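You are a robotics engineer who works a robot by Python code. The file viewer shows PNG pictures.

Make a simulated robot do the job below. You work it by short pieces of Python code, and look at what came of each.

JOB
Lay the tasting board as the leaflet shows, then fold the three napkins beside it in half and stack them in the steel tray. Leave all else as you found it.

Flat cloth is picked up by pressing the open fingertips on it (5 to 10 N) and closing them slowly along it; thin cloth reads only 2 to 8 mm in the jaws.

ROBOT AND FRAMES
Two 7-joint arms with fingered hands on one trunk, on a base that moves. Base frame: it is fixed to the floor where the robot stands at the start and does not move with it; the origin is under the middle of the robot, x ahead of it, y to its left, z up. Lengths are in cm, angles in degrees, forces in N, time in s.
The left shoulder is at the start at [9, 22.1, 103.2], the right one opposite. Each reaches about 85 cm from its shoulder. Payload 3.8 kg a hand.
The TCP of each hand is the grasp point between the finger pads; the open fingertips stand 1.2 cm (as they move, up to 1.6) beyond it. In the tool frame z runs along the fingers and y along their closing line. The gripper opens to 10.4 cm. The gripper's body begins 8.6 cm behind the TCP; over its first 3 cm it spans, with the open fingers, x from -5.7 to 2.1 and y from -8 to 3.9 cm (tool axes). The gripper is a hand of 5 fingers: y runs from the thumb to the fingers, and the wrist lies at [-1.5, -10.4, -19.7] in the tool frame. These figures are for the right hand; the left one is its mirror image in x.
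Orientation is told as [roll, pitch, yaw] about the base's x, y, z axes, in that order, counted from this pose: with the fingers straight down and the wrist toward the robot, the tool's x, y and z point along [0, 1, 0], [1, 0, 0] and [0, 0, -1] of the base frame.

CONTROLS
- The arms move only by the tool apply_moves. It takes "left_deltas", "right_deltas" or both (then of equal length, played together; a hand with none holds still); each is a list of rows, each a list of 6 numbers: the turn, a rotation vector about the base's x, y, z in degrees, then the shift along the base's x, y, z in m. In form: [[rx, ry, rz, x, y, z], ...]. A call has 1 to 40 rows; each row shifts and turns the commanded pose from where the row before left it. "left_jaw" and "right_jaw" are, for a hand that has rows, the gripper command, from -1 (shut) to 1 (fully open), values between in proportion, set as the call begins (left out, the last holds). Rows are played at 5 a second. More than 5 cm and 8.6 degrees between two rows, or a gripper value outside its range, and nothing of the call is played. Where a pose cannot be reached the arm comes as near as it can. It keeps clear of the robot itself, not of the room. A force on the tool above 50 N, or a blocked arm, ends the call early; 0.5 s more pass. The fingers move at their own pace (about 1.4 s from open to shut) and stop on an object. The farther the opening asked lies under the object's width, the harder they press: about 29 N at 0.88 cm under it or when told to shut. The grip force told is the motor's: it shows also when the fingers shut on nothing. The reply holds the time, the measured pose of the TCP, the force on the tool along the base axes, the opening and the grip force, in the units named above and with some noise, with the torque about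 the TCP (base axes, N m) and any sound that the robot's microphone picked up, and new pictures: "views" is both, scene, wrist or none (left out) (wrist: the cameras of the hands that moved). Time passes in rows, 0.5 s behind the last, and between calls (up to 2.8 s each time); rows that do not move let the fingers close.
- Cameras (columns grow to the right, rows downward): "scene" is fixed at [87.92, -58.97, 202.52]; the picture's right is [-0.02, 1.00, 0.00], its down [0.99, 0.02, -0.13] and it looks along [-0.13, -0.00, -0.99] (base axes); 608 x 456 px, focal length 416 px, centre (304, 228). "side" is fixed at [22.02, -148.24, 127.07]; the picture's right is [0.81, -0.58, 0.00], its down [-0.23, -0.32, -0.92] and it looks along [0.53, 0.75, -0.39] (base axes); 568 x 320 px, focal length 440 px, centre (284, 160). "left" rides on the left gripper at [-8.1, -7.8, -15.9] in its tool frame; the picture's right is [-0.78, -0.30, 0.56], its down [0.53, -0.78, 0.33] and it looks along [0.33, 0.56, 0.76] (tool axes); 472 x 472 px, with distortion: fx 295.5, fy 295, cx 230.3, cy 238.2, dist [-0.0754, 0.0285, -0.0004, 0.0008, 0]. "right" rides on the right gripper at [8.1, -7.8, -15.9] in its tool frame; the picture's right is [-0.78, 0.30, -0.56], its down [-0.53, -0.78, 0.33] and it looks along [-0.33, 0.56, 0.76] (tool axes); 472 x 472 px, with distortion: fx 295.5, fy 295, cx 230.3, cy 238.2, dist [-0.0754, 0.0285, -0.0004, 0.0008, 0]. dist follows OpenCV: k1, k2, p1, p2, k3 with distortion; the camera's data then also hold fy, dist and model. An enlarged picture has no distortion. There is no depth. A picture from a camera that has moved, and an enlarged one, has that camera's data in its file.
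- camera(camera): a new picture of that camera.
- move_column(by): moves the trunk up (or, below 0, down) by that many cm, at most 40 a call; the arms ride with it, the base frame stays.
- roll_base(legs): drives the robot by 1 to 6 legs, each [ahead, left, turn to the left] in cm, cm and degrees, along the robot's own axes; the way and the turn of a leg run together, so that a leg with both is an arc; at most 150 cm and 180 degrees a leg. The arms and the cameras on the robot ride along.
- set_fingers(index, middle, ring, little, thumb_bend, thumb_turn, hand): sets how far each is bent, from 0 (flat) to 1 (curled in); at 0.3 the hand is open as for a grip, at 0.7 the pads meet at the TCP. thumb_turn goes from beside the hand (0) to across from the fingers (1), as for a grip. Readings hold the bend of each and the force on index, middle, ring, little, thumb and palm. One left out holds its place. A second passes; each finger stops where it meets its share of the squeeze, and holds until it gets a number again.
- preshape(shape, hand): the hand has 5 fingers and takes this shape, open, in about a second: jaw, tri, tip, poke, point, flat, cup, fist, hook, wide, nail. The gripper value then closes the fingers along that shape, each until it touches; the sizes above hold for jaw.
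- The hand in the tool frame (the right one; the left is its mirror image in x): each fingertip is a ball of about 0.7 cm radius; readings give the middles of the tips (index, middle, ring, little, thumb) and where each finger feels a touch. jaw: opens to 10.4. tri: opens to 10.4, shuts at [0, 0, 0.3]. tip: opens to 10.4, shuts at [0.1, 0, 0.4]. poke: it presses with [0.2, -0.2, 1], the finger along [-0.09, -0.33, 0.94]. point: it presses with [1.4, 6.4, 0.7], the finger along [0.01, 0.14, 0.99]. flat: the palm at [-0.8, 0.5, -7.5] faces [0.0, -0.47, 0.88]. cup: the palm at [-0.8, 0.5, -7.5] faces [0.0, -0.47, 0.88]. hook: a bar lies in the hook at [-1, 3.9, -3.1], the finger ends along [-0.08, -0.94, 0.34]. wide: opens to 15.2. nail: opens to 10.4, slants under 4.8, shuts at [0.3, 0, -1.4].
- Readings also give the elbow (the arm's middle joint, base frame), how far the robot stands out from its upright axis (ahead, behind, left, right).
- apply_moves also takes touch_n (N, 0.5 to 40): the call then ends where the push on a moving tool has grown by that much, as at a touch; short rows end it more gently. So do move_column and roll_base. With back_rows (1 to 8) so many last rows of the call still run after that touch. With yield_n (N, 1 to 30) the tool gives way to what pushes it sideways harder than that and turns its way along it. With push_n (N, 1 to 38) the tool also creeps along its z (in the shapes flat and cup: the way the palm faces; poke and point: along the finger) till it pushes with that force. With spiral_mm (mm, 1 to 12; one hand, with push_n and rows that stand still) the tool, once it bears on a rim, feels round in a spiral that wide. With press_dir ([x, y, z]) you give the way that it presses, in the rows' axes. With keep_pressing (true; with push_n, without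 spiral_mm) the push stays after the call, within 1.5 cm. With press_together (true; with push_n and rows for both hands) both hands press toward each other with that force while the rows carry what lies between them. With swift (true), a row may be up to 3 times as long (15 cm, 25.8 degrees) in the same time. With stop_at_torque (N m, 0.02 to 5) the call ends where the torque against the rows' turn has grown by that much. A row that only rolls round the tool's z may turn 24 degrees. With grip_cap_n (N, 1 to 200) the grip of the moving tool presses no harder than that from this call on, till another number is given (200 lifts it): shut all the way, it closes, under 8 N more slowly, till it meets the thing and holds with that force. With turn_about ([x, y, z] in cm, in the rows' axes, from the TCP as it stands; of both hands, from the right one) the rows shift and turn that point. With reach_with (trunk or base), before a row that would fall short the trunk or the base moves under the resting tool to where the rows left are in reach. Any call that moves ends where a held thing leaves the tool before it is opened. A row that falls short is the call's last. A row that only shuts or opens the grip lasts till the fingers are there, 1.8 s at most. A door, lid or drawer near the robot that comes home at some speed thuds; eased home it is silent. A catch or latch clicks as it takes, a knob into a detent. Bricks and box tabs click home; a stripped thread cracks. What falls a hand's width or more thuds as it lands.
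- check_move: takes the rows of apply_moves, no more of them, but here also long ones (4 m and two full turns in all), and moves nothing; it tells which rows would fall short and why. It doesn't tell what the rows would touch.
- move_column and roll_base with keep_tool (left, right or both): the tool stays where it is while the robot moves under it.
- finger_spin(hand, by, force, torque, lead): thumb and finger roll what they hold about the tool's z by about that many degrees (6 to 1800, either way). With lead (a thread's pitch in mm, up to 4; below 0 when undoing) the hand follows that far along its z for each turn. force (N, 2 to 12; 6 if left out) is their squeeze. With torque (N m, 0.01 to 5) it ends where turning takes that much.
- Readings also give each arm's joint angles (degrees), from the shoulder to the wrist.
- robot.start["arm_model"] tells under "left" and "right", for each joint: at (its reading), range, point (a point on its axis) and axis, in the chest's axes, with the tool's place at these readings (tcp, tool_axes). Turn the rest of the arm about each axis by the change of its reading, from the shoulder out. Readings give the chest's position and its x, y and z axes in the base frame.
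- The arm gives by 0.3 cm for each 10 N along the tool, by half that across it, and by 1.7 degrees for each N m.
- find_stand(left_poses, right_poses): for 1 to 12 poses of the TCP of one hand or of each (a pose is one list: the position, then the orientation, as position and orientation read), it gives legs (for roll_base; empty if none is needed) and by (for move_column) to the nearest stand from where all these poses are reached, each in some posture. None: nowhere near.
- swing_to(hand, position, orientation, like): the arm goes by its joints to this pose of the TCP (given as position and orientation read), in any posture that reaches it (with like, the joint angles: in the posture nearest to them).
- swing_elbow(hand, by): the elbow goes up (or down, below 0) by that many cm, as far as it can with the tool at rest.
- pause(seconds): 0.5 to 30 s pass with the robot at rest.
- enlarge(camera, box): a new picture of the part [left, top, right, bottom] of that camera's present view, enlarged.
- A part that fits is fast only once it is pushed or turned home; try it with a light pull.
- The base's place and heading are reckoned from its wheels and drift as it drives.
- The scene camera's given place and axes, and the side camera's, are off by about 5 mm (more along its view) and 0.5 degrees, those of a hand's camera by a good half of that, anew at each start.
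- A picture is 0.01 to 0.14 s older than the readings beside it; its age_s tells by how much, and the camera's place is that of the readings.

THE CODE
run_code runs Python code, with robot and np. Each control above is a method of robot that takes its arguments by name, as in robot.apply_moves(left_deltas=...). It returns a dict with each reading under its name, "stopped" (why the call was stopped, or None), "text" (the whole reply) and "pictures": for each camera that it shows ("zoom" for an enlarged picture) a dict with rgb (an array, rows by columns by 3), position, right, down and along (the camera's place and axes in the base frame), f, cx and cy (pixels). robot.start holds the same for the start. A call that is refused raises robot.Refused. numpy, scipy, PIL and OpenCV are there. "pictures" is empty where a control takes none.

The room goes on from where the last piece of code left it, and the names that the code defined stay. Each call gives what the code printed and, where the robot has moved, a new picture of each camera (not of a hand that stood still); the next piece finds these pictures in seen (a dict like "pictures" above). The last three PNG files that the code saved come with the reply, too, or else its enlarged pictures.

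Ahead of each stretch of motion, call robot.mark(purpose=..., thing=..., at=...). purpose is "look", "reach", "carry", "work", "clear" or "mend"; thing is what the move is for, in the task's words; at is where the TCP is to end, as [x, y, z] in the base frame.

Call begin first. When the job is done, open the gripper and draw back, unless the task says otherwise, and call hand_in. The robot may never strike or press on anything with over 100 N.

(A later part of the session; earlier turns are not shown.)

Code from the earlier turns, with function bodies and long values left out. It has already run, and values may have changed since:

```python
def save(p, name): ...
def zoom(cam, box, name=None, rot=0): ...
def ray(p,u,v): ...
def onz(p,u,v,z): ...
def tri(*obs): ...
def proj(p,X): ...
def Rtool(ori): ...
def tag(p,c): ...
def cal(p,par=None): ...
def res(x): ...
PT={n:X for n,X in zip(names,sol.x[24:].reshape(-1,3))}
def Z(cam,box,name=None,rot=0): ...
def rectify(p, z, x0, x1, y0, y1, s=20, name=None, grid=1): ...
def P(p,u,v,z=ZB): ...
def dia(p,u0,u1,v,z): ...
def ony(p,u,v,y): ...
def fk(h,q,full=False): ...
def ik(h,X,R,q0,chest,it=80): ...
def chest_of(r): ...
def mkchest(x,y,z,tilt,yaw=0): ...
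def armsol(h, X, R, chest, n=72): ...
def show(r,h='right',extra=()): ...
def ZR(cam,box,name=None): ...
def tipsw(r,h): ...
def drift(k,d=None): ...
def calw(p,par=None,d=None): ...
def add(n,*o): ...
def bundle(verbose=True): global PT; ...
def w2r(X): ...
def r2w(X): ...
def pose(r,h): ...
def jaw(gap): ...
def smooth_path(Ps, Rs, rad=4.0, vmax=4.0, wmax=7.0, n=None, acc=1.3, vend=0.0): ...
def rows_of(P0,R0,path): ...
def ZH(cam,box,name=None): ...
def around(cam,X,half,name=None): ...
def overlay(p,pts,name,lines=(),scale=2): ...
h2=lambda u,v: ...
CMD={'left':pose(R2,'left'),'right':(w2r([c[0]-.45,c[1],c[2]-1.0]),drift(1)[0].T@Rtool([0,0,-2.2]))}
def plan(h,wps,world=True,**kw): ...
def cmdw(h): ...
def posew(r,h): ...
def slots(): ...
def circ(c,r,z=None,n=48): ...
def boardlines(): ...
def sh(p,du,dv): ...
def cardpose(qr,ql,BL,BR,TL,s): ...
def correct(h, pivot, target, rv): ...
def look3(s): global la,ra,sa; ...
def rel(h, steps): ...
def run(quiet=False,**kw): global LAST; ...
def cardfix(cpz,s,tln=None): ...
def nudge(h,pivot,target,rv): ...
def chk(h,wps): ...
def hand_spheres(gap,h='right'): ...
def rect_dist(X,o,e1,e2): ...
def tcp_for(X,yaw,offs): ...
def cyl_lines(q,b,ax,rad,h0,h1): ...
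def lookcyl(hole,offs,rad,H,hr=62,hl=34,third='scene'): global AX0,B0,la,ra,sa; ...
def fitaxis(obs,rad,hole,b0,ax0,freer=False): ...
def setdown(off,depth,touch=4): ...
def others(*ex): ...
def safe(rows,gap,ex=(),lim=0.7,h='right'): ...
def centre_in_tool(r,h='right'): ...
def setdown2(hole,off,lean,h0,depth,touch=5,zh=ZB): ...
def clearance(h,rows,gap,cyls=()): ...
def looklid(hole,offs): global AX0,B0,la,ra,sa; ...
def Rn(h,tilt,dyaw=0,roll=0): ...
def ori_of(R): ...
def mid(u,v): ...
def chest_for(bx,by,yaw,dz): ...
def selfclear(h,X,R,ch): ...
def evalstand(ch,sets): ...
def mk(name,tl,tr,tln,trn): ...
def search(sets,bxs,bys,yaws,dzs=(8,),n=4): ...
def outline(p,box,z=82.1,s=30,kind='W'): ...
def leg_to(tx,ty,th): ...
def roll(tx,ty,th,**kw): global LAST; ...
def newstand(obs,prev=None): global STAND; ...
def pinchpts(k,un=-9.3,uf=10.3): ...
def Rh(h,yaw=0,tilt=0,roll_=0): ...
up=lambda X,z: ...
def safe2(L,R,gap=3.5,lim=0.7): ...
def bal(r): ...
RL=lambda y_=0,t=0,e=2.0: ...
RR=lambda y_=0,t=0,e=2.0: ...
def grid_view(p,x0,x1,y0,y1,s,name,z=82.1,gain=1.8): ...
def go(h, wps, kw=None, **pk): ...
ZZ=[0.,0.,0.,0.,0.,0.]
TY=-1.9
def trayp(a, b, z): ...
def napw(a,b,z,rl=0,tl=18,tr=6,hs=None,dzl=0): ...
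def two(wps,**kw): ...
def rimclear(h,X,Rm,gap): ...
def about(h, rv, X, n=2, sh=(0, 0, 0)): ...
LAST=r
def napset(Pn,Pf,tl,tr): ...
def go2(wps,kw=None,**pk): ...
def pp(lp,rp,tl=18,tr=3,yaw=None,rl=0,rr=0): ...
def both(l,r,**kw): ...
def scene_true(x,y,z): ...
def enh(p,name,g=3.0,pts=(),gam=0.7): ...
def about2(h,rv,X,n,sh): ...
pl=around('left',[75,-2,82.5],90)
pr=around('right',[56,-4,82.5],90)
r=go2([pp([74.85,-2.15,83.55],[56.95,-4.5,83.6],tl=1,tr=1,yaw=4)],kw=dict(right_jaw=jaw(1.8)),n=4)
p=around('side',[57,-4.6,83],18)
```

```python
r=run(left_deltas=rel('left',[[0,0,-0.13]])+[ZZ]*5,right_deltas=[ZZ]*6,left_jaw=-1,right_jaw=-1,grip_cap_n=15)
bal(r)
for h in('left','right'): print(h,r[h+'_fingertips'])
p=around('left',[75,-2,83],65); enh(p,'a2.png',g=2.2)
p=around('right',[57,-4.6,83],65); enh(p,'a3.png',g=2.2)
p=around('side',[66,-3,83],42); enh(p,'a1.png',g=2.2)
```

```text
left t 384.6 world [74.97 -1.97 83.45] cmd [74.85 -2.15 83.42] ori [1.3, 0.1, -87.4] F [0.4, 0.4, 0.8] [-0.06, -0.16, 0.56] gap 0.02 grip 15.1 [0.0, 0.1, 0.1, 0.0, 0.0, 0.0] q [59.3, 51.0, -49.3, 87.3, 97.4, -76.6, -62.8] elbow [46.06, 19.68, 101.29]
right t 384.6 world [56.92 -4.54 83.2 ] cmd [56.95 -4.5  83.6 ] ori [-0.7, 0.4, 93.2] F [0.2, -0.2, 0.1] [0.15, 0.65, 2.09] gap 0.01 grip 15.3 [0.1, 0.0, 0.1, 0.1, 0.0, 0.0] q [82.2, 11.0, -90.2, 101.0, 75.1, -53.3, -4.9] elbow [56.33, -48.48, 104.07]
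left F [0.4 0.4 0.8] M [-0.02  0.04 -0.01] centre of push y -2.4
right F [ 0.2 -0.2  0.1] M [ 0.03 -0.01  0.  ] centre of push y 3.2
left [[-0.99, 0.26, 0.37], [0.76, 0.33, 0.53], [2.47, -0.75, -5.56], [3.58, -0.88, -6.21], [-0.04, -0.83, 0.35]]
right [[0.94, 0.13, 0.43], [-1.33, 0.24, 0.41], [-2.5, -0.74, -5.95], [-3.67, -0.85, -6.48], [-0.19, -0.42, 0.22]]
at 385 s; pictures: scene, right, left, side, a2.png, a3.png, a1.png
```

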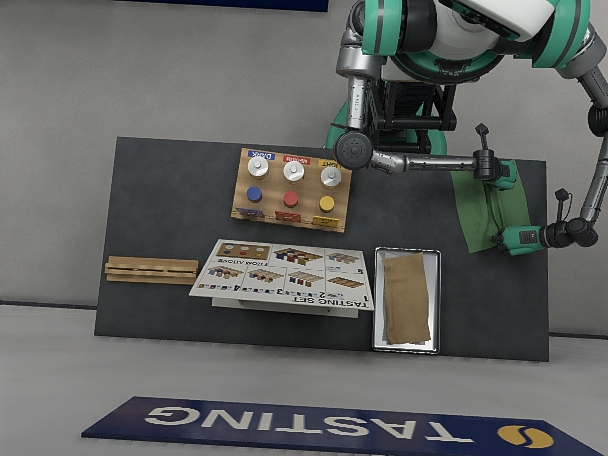

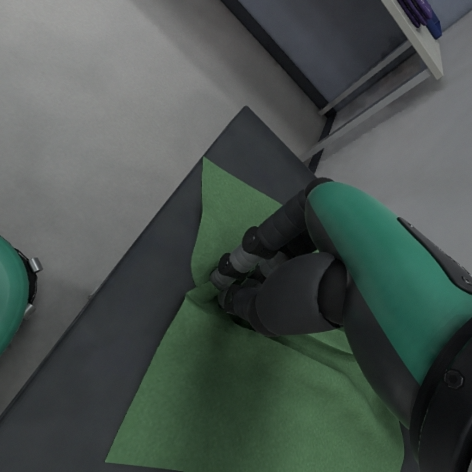

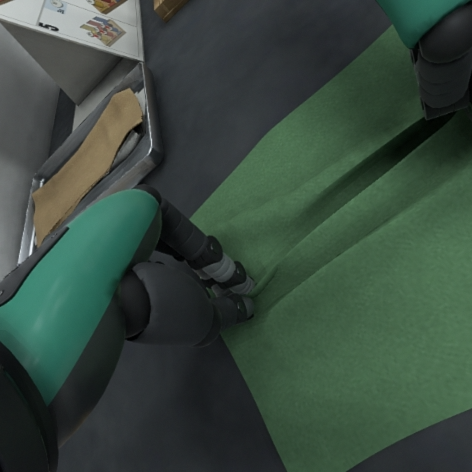

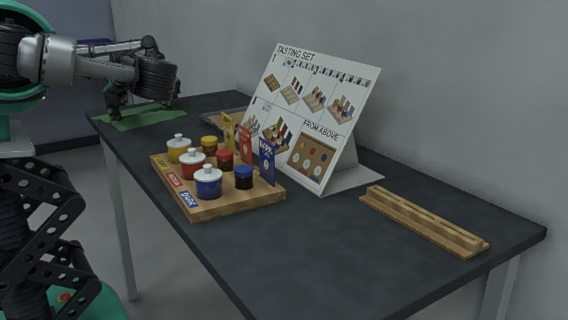

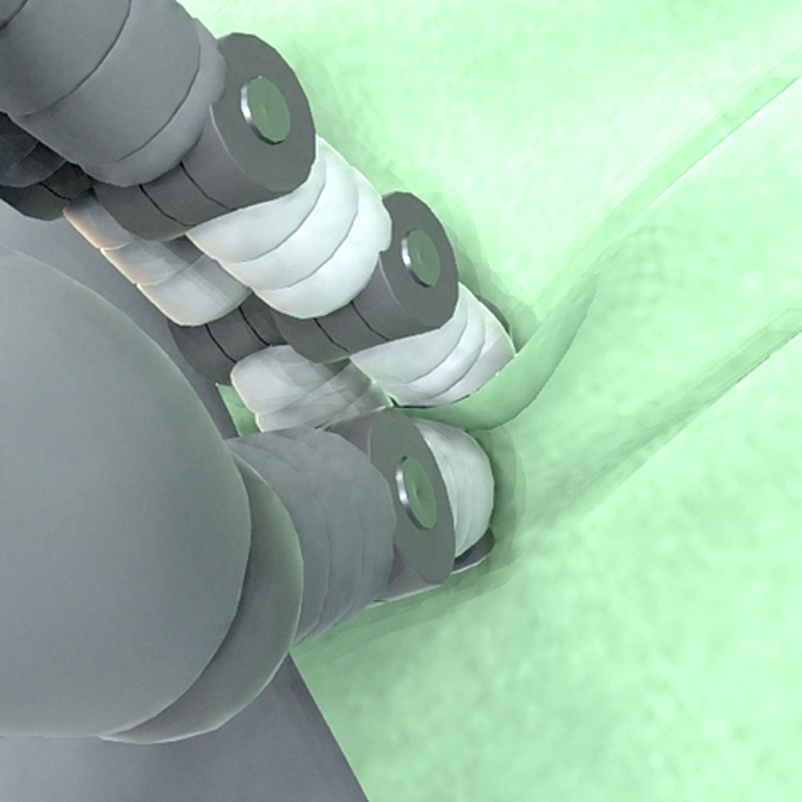

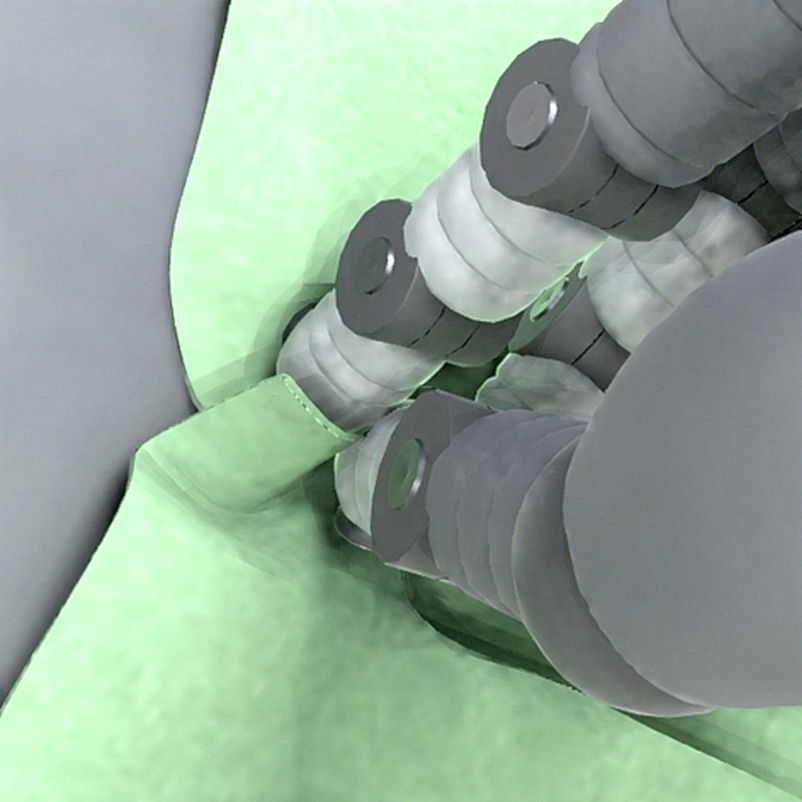

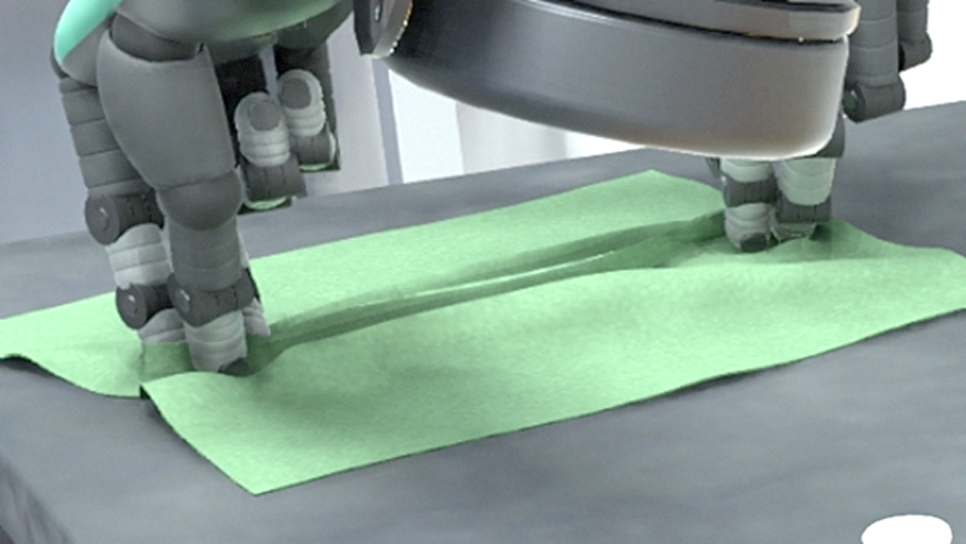

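```python
robot.mark(purpose='work',thing='green napkin',at=[74.9,-3,89])
r=go2([pp([74.85,-2.2,85.0],[56.95,-4.45,85.1],tl=1,tr=1,yaw=4),pp([74.9,-2.8,89.0],[56.9,-4.2,89.1],tl=2,tr=1,yaw=3)],vmax=1.3)
for h in('left','right'): print(h,r[h+'_fingertips'])
p=around('left',[72,-3,86],130); enh(p,'a2.png',g=2.0)
p=around('right',[58,-4.2,86],130); enh(p,'a3.png',g=2.0)
p=around('side',[66,-3,86],45); enh(p,'a1.png',g=2.0)
```

```text
left t 386.5 world [74.98 -2.59 88.94] cmd [74.9 -2.8 89. ] ori [2.1, 0.0, -88.0] F [-0.7, 0.1, -0.5]  gap 0.02 grip 15.4 [0.0, 0.0, 0.0, 0.1, 0.1, 0.0] q [64.7, 51.9, -48.7, 90.4, 99.3, -80.6, -58.5] elbow [46.68, 20.45, 102.82]
right t 386.5 world [56.78 -4.44 88.69] cmd [56.9 -4.2 89.1] ori [-0.7, 0.3, 92.5] F [-0.5, -0.1, -0.1]  gap 0.01 grip 14.9 [0.0, 0.0, 0.0, 0.0, 0.1, 0.1] q [87.6, 10.4, -86.2, 103.3, 79.1, -57.5, -1.4] elbow [57.35, -48.05, 106.93]
left [[-0.8, 0.27, 0.38], [0.63, 0.3, 0.48], [2.51, -0.48, -6.5], [3.74, -0.52, -7.04], [0.04, -0.81, 0.37]]
right [[0.85, 0.05, 0.43], [-1.33, 0.24, 0.41], [-2.48, -0.44, -6.67], [-3.75, -0.6, -7.15], [-0.19, -0.42, 0.22]]
at 387 s; pictures: scene, right, left, side, a2.png, a3.png, a1.png
```

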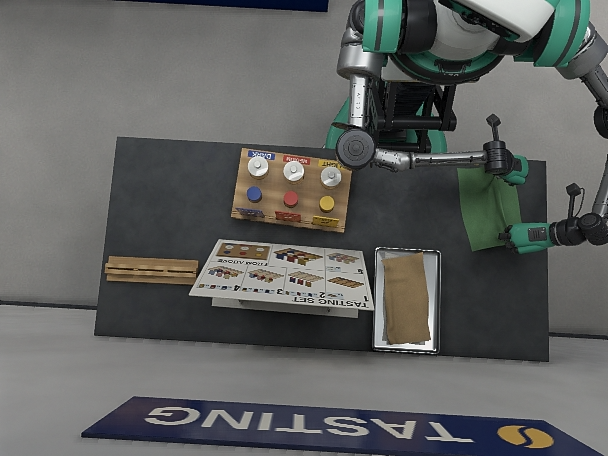

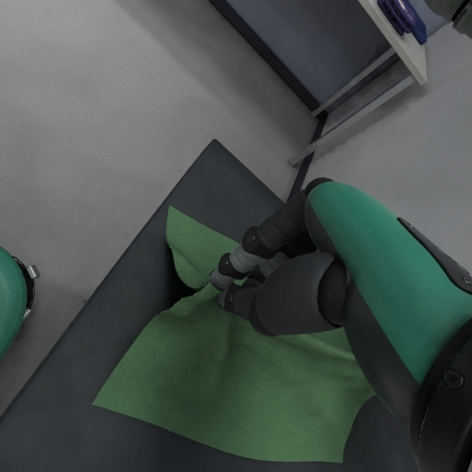

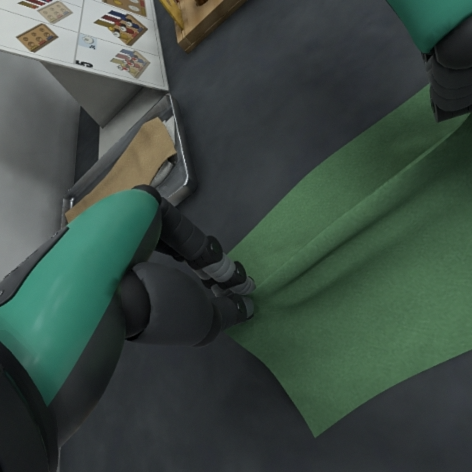

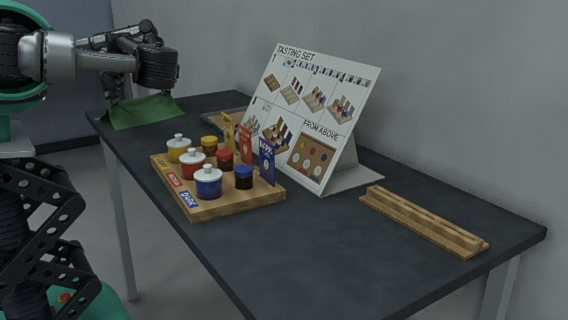

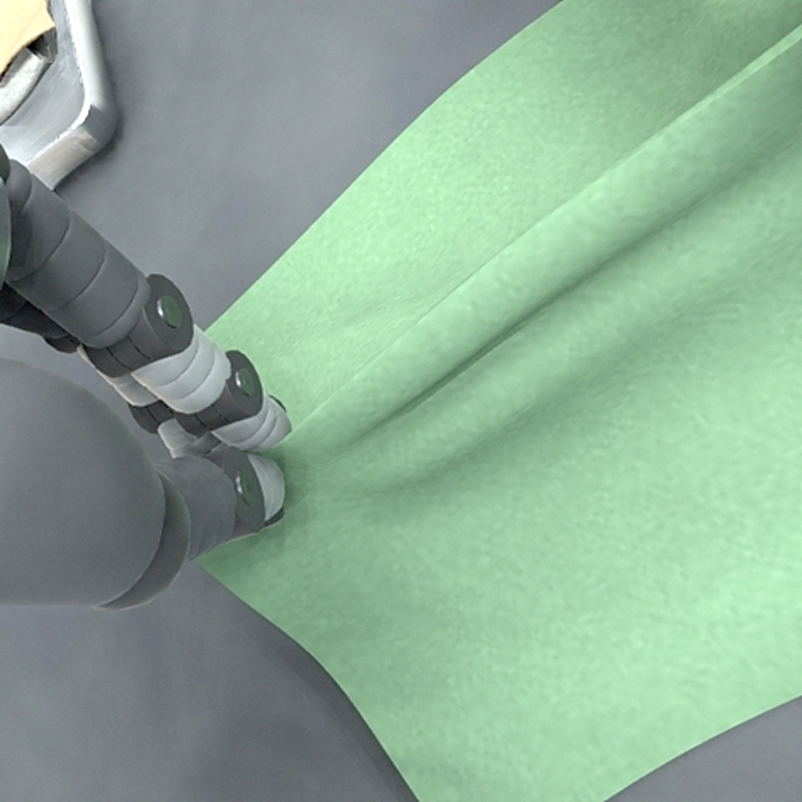

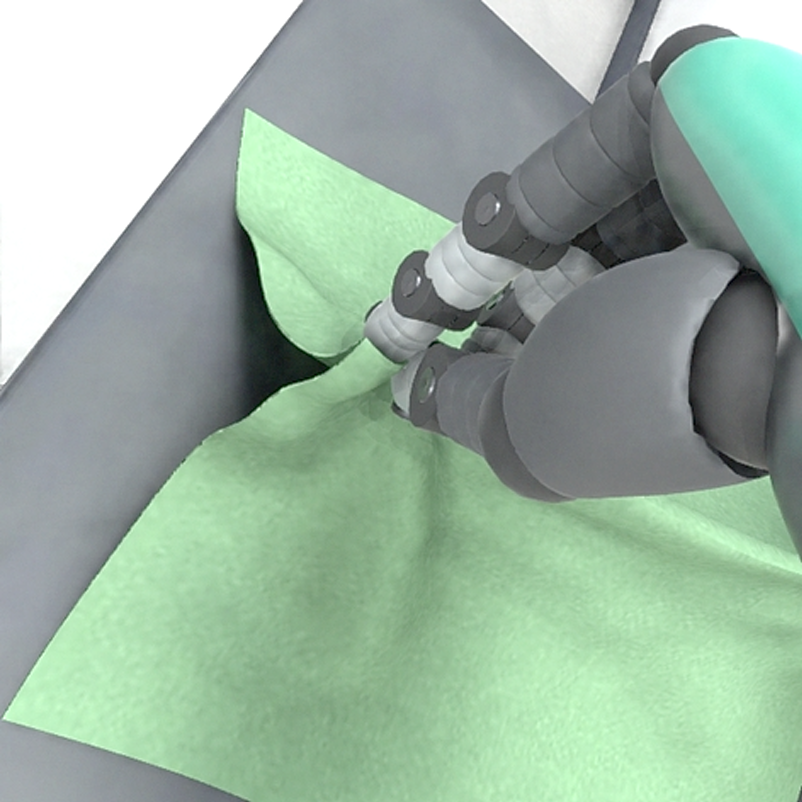

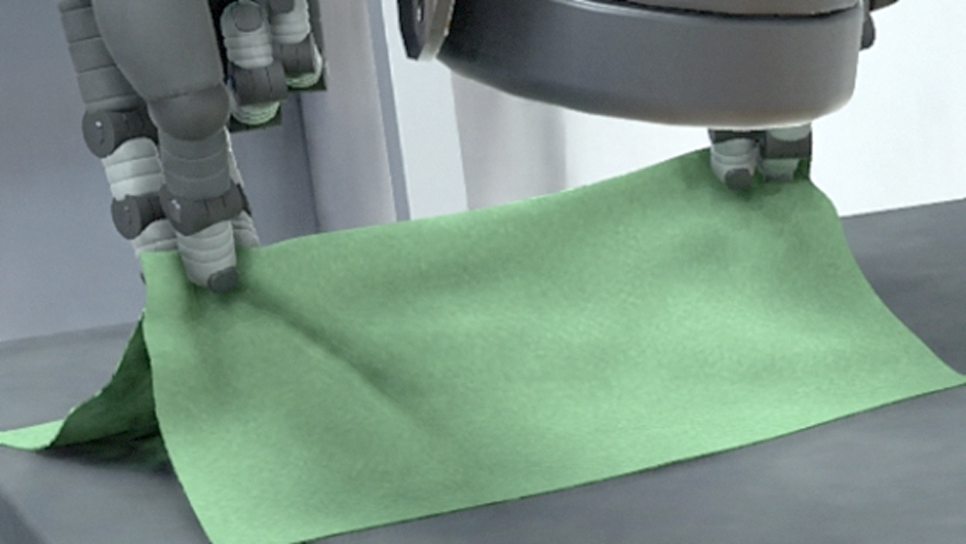

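```python
robot.mark(purpose='work',thing='green napkin',at=[75.0,-9,98.5])
r=go2([pp([75.0,-3.8,95.0],[56.85,-4.1,95.2],tl=5,tr=2,yaw=1),pp([75.0,-9.0,98.5],[56.85,-8.6,98.7],tl=9,tr=3,yaw=-1)],vmax=2.0)
for h in('left','right'): print(h,r[h+'_fingertips'])
p=around('left',[70,-9,91],200,'a2.png')
p=around('right',[60,-8.6,91],200,'a3.png')
p=around('side',[66,-9,92],50); enh(p,'a1.png',g=2.0)
```

```text
left t 388.9 world [75.21 -8.75 98.38] cmd [75.  -9.  98.5] ori [8.8, 0.2, -92.2] F [0.9, -0.2, 0.4]  gap 0.02 grip 14.7 [0.0, 0.0, 0.0, 0.0, 0.0, 0.0] q [74.1, 45.8, -47.0, 95.8, 96.7, -84.7, -50.6] elbow [50.27, 17.91, 105.14]
right t 388.9 world [56.96 -8.79 98.41] cmd [56.85 -8.6  98.7 ] ori [-2.7, 0.4, 88.2] F [-0.4, 0.6, -0.7]  gap 0.01 grip 15.1 [0.0, 0.1, 0.0, 0.0, 0.0, 0.0] q [95.6, 17.9, -77.4, 112.9, 85.0, -65.6, 5.4] elbow [57.26, -51.95, 111.46]
left [[-0.8, 0.27, 0.38], [0.63, 0.3, 0.48], [2.51, -0.48, -6.5], [3.74, -0.52, -7.04], [0.04, -0.81, 0.37]]
right [[0.85, 0.05, 0.43], [-1.33, 0.24, 0.41], [-2.48, -0.44, -6.67], [-3.75, -0.6, -7.15], [-0.19, -0.42, 0.22]]
at 390 s; pictures: scene, right, left, side, a2.png, a3.png, a1.png
```

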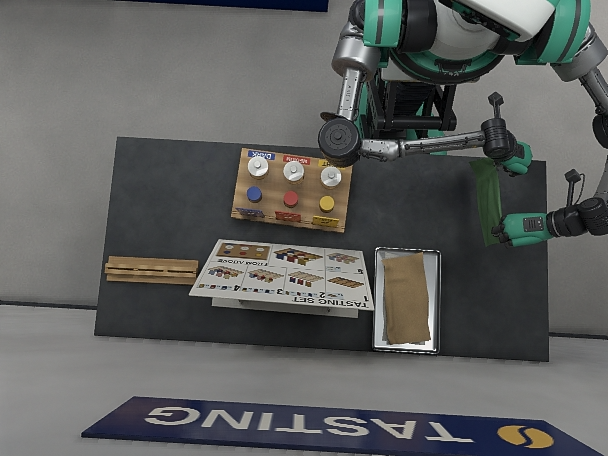

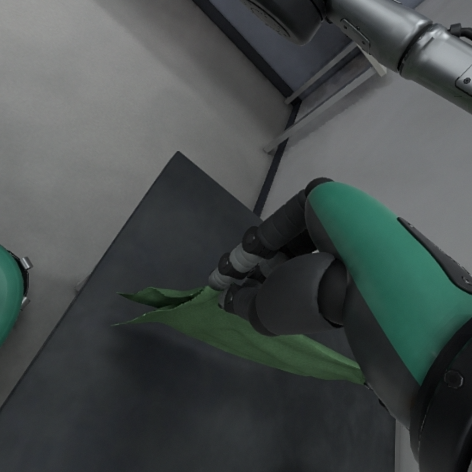

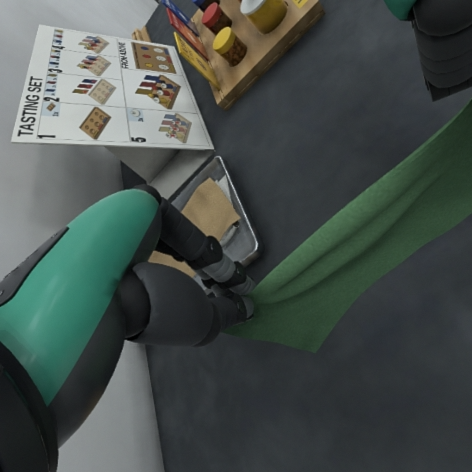

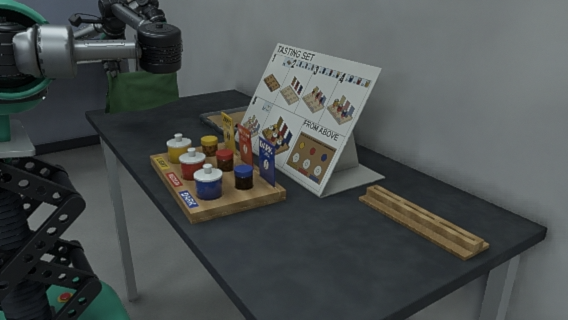

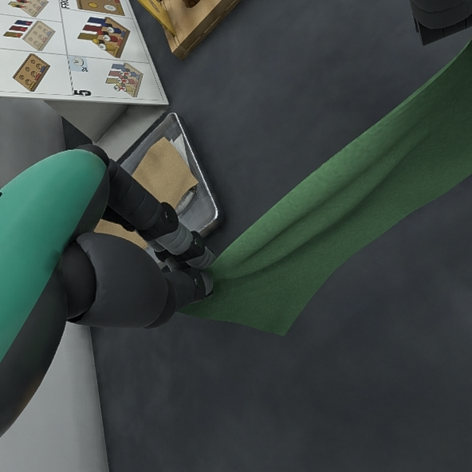

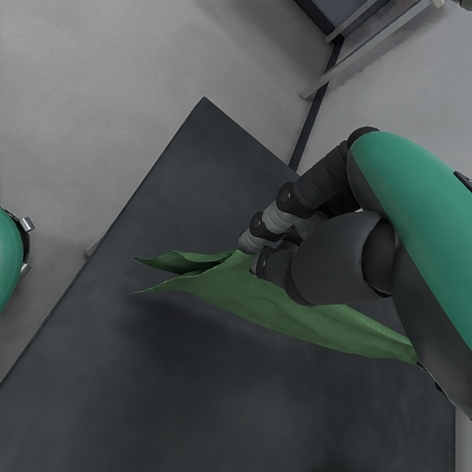

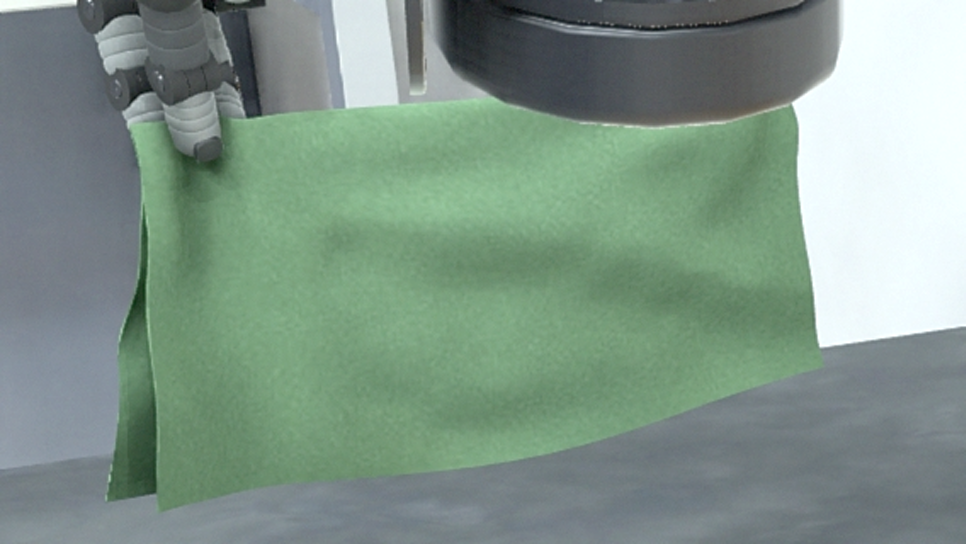

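```python
sd=p
zl=around('left',[70,-9,91],200); zr=around('right',[60,-8.6,91],200)
sc=ZR('scene',[455,140,545,255],'a1.png')
def planehit(p,u,v,y):
    q=calw(p); C=np.array(q['position']); A=onz(q,u,v,85.0); return C+(A-C)*(y-C[1])/(A[1]-C[1])
for nm,(u,v) in dict(near_R=(161,511),near_L=(107,499),far_R=(821,368),crest_near=(133,123),crest_far=(792,100)).items():
    print(nm,[np.round(planehit(sd,u/1.7,v/1.7,y),1) for y in(-11,-9,-7)])
print('left cam far_L',[np.round(onz(calw(zl),286,335,z),1) for z in(85,86,87,88)])
print('right cam near_R',[np.round(onz(calw(zr),130,294,z),1) for z in(85,86,87)],'near_L',[np.round(onz(calw(zr),136,258,z),1) for z in(85,86,87)])
```

```text
near_R [array([ 53.8, -11. ,  86.5]), array([54.3, -9. , 85.9]), array([54.7, -7. , 85.3])]
near_L [array([ 52.2, -11. ,  87.2]), array([52.7, -9. , 86.6]), array([53.1, -7. , 86. ])]
far_R [array([ 76.6, -11. ,  87.7]), array([77.4, -9. , 87.1]), array([78.2, -7. , 86.5])]
crest_near [array([ 54.8, -11. ,  98.9]), array([55.3, -9. , 98.5]), array([55.8, -7. , 98.1])]
crest_far [array([ 76.4, -11. ,  97.1]), array([77.2, -9. , 96.7]), array([78. , -7. , 96.2])]
left cam far_L [array([77.9, -5.5, 85. ]), array([77.4, -5.4, 86. ]), array([77. , -5.2, 87. ]), array([76.5, -5. , 88. ])]
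right cam near_R [array([ 54.1, -11.6,  85. ]), array([ 53.9, -11.8,  86. ]), array([ 53.7, -11.9,  87. ])] near_L [array([53.1, -8.9, 85. ]), array([52.9, -9.1, 86. ]), array([52.8, -9.4, 87. ])]
at 390 s; pictures: a1.png
```

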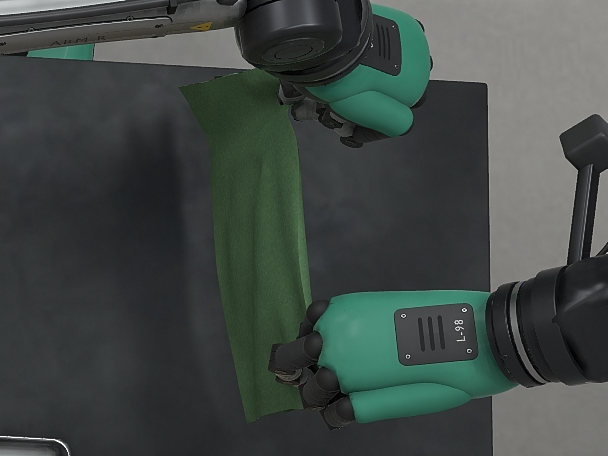

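```python
robot.mark(purpose='carry',thing='green napkin',at=[89.2,-11.8,98.4])
r=roll(36,-26,0)
print(r['left_force'],r['right_force'],r['left_grip_force'],r['right_grip_force'])
zl=around('left',[85,-33,84],120,'a2.png'); zr=around('right',[80,-15,84],200,'a3.png')
for n in ['T nl','T fl','board far-left top']: print(n,PT[n],np.round(proj(calw(zl),PT[n])[0],1),np.round(proj(calw(zr),PT[n])[0],1))
```

```text
leg [13.5 -3.2 -0.4] now [36.65, -26.58, -1.2] None [('left', array([ 89.53, -14.13,  98.5 ]), [89.69, -13.67, 98.24]), ('right', array([ 71.4 , -13.24,  98.7 ]), [71.41, -13.19, 98.31])]
[0.0, 0.8, 0.8] [0.8, -0.8, -0.1] 15.0 15.1
T nl [51.21 13.35 81.89] [-81473.1  -7720. ] [113.5   0.4]
T fl [109.8   11.24  81.87] [ 248.6 1211.5] [409.6 253.9]
board far-left top [ 74.54 -47.57  84.33] [254.5  26.9] [-150.  1184.2]
at 392 s; pictures: scene, right, left, side, a2.png, a3.png
```

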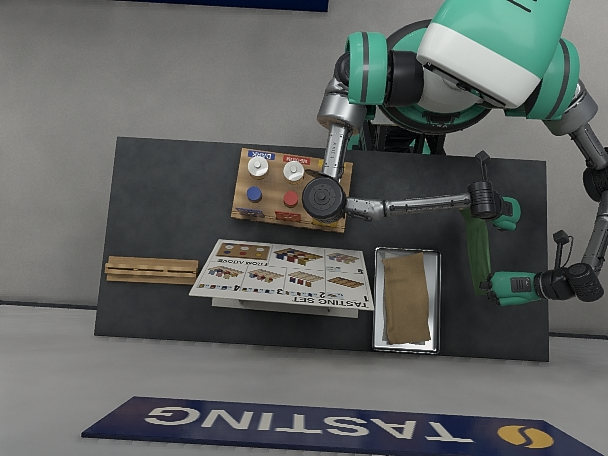

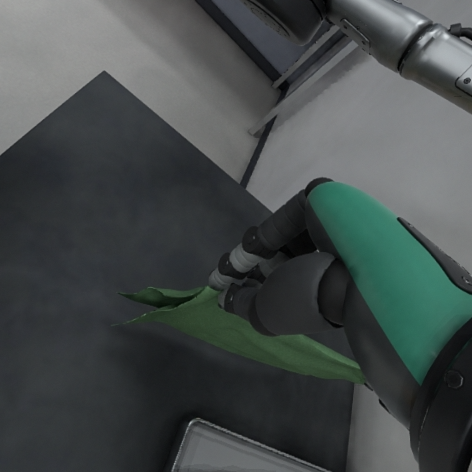

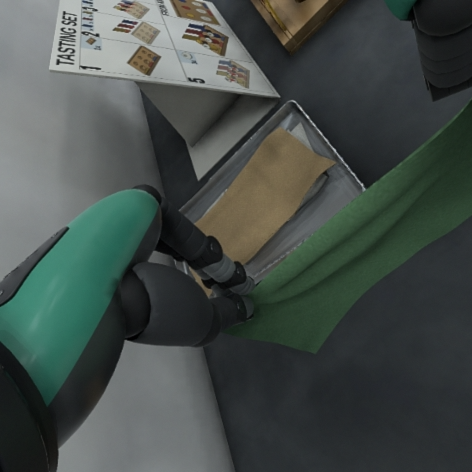

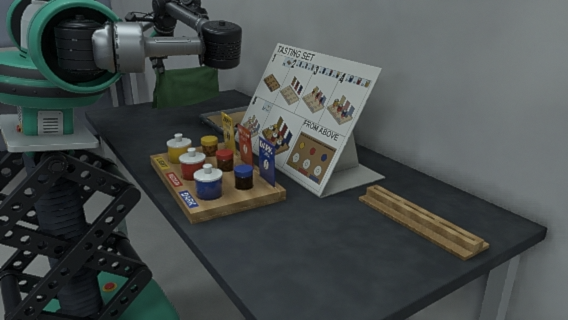

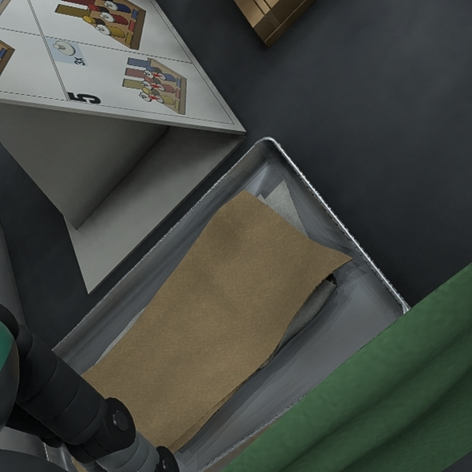

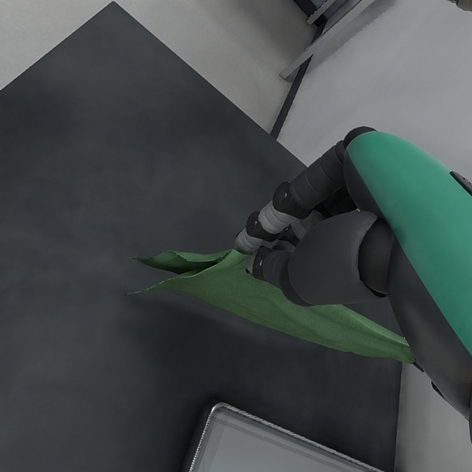

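```python
for h in('left','right'):
    Pm,Rm=pose(LAST,h); CMD[h]=(np.array([Pm[0],Pm[1],CMD[h][0][2]]),CMD[h][1])
def napw2(a,bn,bf,z,rl=0,tl=20,tr=8,sep=18.2,dzr=0.1,yl=0,yr=0):
    hs=np.sqrt(sep**2-(bf-bn)**2)/2; yw=np.degrees(np.arcsin((bf-bn)/sep))
    return (trayp(a+hs,bf,z),Rh('left',TY+yw+yl,tl,rl)),(trayp(a-hs,bn,z+dzr),Rh('right',TY+yw+yr,tr,rl))
robot.mark(purpose='carry',thing='green napkin',at=list(trayp(9.2,-8.8,97.0)))
wp=[napw2(-2,0,-2,98.7,tl=17,tr=6),napw2(0.2,-5.5,-8.8,97.0,tl=21,tr=8)]
L,R=two(wp,vmax=2.4)
if safe2(L,R,gap=0):
    r=go2(wp,vmax=2.4)
    p=around('left',trayp(5,-6.5,86),200,'a2.png')
    p2=around('right',trayp(-7,-6.5,86),200,'a3.png')
    ZR('scene',[350,235,470,365],'a1.png')
```

```text
14 L {'wall': (2.8, 13, 11)} R {} ['every row is in reach']
left t 396.3 world [102.13 -38.5   97.02] cmd [102.1  -38.55  97.  ] ori [20.9, 0.0, -103.3] F [-0.7, 0.8, 0.0]  gap 0.02 grip 16.1 [0.1, 0.1, 0.0, 0.0, 0.0, 0.0] q [94.8, -8.0, -62.4, 29.7, 91.7, -68.7, -78.0] elbow [71.14, -12.09, 111.8]
right t 396.3 world [ 84.03 -34.71  96.77] cmd [ 84.32 -34.66  97.1 ] ori [-7.5, 0.6, 77.0] F [0.9, 0.0, -0.7]  gap 0.01 grip 15.1 [0.0, 0.0, 0.1, 0.0, 0.0, 0.0] q [87.4, 52.8, -69.8, 112.6, 93.8, -66.0, -23.3] elbow [60.98, -71.01, 109.54]
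at 396 s; pictures: scene, right, left, side, a2.png, a3.png, a1.png
```

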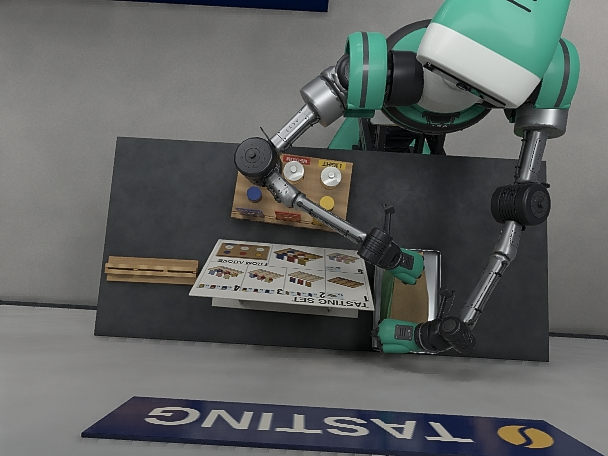

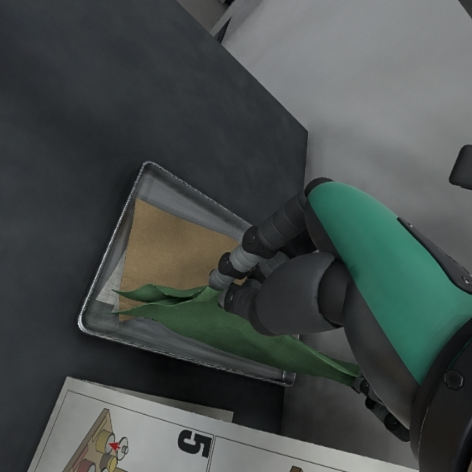

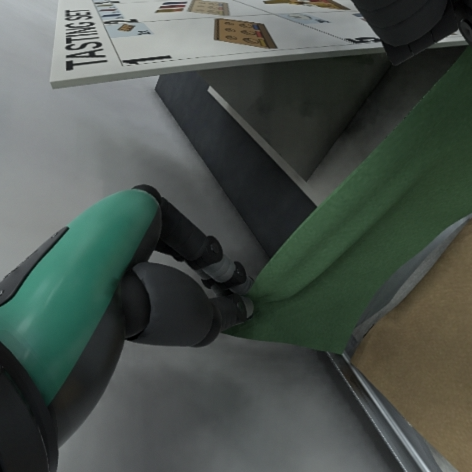

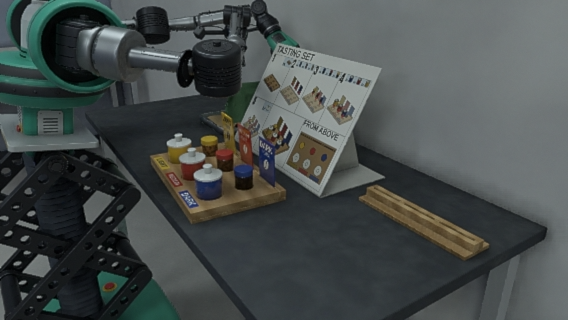

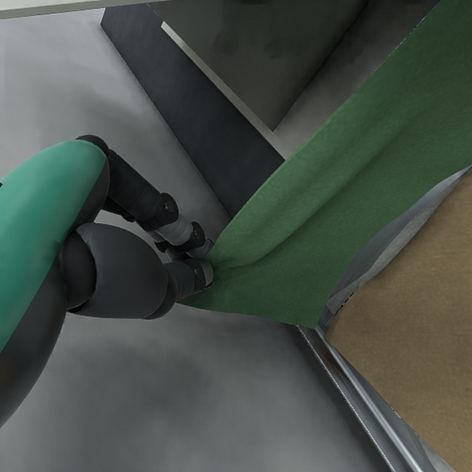

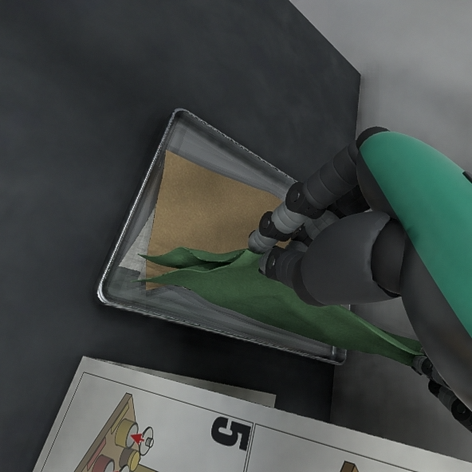

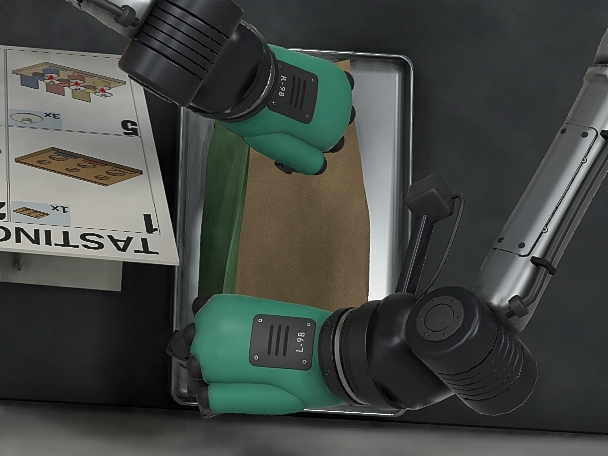

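```python
print('far_L',[np.round(onz(calw(p),316,329,z),1) for z in(84.5,85.2,86)],'mid_L',[np.round(onz(calw(p),400,220,z),1) for z in(84.5,85.2)],[np.round(onz(calw(p),470,166,z),1) for z in(84.5,85.2)])
print('near_L',[np.round(onz(calw(p2),136,255,z),1) for z in(84.5,85.2)],'near_R',[np.round(onz(calw(p2),131,282,z),1) for z in(84.5,85.2)],'edge R',[np.round(onz(calw(p2),u,v,85),1) for u,v in((215,303),(280,333),(345,350))])
print('brown crease far',[np.round(onz(calw(p),326,337,z),1) for z in(83.5,84,84.5)],'near',[np.round(onz(calw(p2),146,289,z),1) for z in(83,83.5,84)])
```

```text
far_L [array([105.9, -34.8,  84.5]), array([105.5, -34.7,  85.2]), array([105. , -34.4,  86. ])] mid_L [array([ 95.7, -36.1,  84.5]), array([ 95.6, -35.9,  85.2])] [array([ 90.9, -35.5,  84.5]), array([ 90.9, -35.3,  85.2])]
near_L [array([ 80.3, -34.9,  84.5]), array([ 80.1, -35.1,  85.2])] near_R [array([ 80.6, -37. ,  84.5]), array([ 80.4, -37. ,  85.2])] edge R [array([ 87.9, -36.9,  85. ]), array([ 95.9, -38. ,  85. ]), array([106. , -38.1,  85. ])]
brown crease far [array([106.2, -34.2,  83.5]), array([105.9, -34.1,  84. ]), array([105.6, -34. ,  84.5])] near [array([ 82.4, -37. ,  83. ]), array([ 82.2, -37. ,  83.5]), array([ 82. , -37.1,  84. ])]
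at 396 s; pictures: none, as the robot has not moved
```

```python
robot.mark(purpose='carry',thing='green napkin',at=list(trayp(9.3,0.3,90.7)))
wp=[napw2(0.3,-5.1,-8.1,95.6,tl=21,dzr=0.3),napw2(0.3,-3.5,-4.6,94.3,tl=20,dzr=0.3),napw2(0.3,0.3,0.3,90.7,tl=19,tr=6,rl=-5,dzr=0.3)]
L,R=two(wp,vmax=1.5)
if safe2(L,R,gap=0):
    r=go2(wp,vmax=1.5)
    p=around('left',trayp(5,-3,85),200,'a2.png')
    p2=around('right',trayp(-7,-3,85),200,'a3.png')
    ps=ZR('scene',[365,245,450,355]); grid_view(ps,77,110,-41,-18,28,'g.png',z=83.6,gain=1.6)
```

```text
9 L {'wall': (1.8, 7, 11)} R {} ['every row is in reach']
left t 398.5 world [102.69 -29.38  90.55] cmd [102.65 -29.46  90.7 ] ori [18.7, -4.6, -93.1] F [1.0, 0.2, -0.3]  gap 0.02 grip 14.9 [0.0, 0.0, 0.0, 0.0, 0.0, 0.0] q [84.6, 13.9, -67.8, 54.4, 95.0, -59.5, -67.3] elbow [71.33, -0.81, 106.35]
right t 398.5 world [ 84.41 -29.11  90.58] cmd [ 84.46 -28.86  91.  ] ori [-5.8, 5.4, 87.2] F [0.3, 0.4, 0.2]  gap 0.01 grip 14.8 [0.0, 0.0, 0.0, 0.0, 0.0, 0.1] q [85.9, 39.6, -76.5, 103.3, 91.1, -66.5, -30.4] elbow [65.4, -65.79, 107.72]
at 399 s; pictures: scene, right, left, side, a2.png, a3.png, g.png
```

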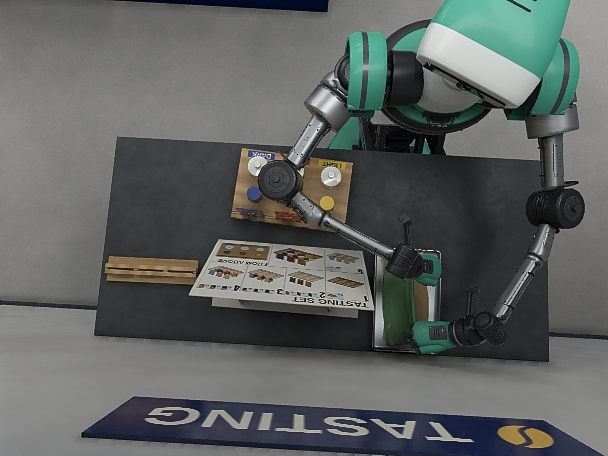

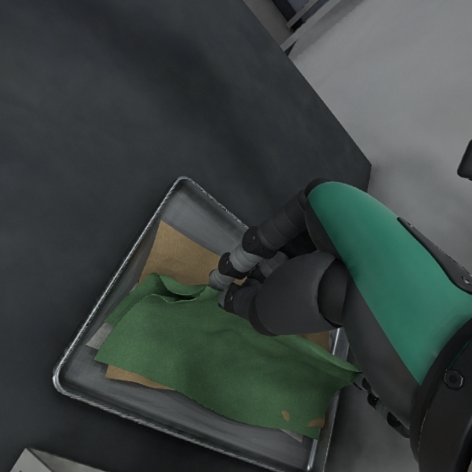

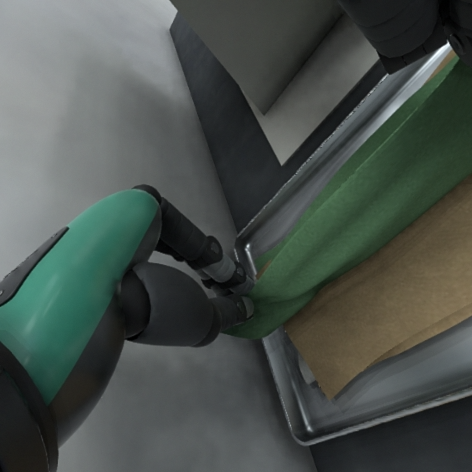

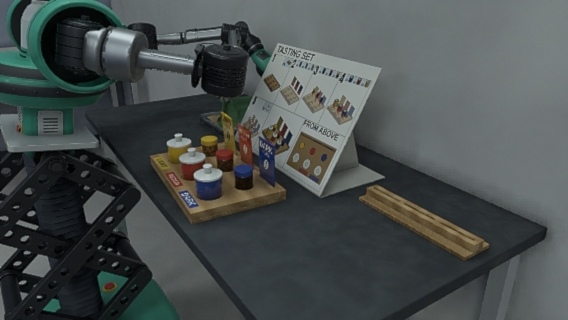

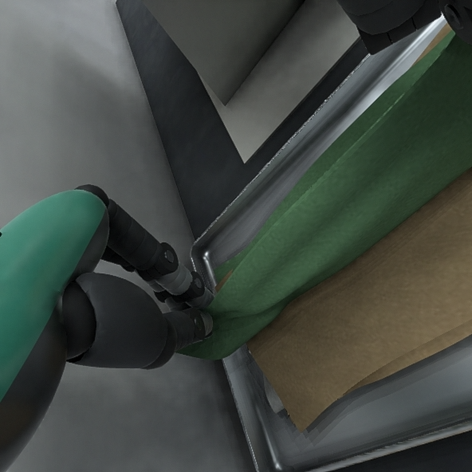

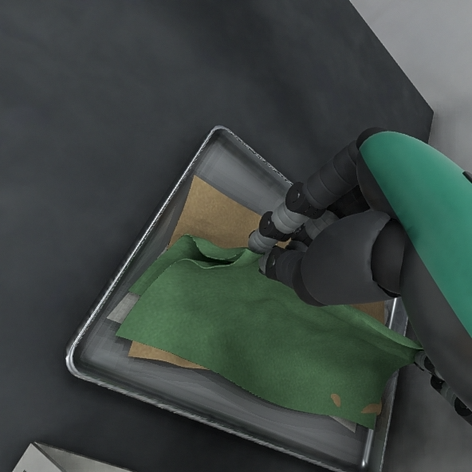

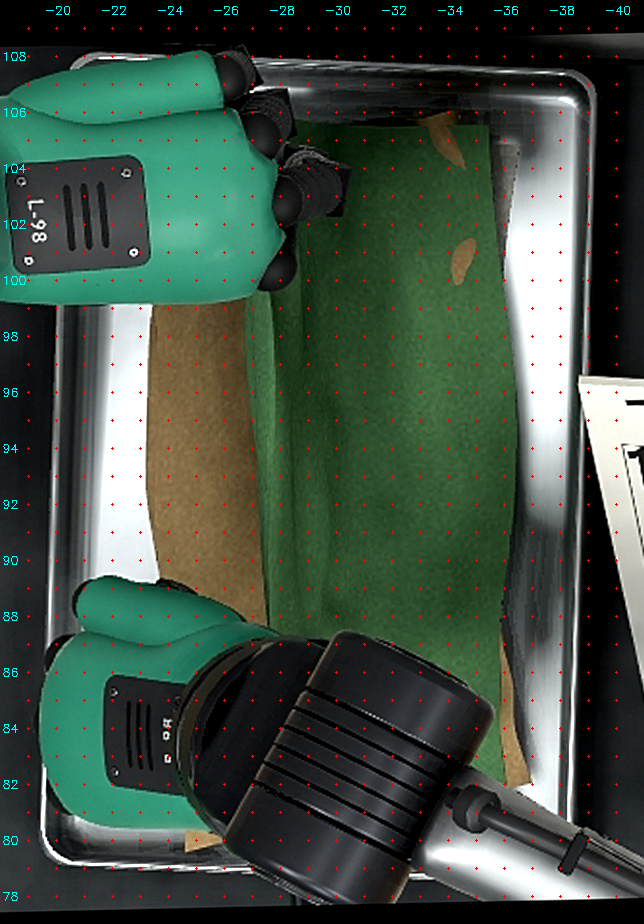

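```python
robot.mark(purpose='carry',thing='green napkin',at=list(trayp(9.3,5.7,85.2)))
wp=[napw2(0.3,3.9,3.9,87.4,tl=19,tr=6,rl=-12,dzr=0.5),napw2(0.3,5.8,5.7,85.2,tl=19,tr=6,rl=-16,dzr=0.6)]
L,R=two(wp,vmax=1.3)
for g in(0,2.0): print(g,'L',rimclear('left',*wp[1][0],g),'R',rimclear('right',*wp[1][1],g))
if safe2(L,R,gap=0):
    r=go2(wp,vmax=1.3)
    p=around('left',trayp(5,2,84),200,'a2.png')
    p2=around('right',trayp(-7,0,84),200,'a3.png')
    ps=ZR('scene',[365,245,450,355]); grid_view(ps,77,110,-41,-18,28,'g.png',z=83.6,gain=1.6)
```

```text
0 L (1.56, 16, 'floor', 1.98) R (1.45, 1, 'floor', 2.43)
2.0 L (0.86, 15, 'floor', 1.71) R (1.01, 0, 'floor', 2.16)
7 L {'wall': (1.8, 0, 11)} R {} ['every row is in reach']
left t 400.5 world [102.77 -23.94  85.17] cmd [102.83 -24.06  85.2 ] ori [19.1, -15.8, -93.6] F [0.6, 0.6, -0.1]  gap 0.02 grip 15.3 [0.1, 0.0, 0.0, 0.0, 0.0, 0.0] q [72.6, 20.7, -58.4, 54.3, 104.2, -57.3, -84.1] elbow [68.8, 2.86, 101.26]
right t 400.5 world [ 84.49 -23.25  85.43] cmd [ 84.65 -23.36  85.8 ] ori [-5.4, 16.4, 87.2] F [0.4, 0.9, 0.2]  gap 0.01 grip 14.9 [0.0, 0.0, 0.0, 0.0, 0.0, 0.0] q [87.1, 23.0, -83.9, 92.4, 81.6, -70.7, -22.7] elbow [69.21, -58.15, 107.1]
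at 401 s; pictures: scene, right, left, side, a2.png, a3.png, g.png
```

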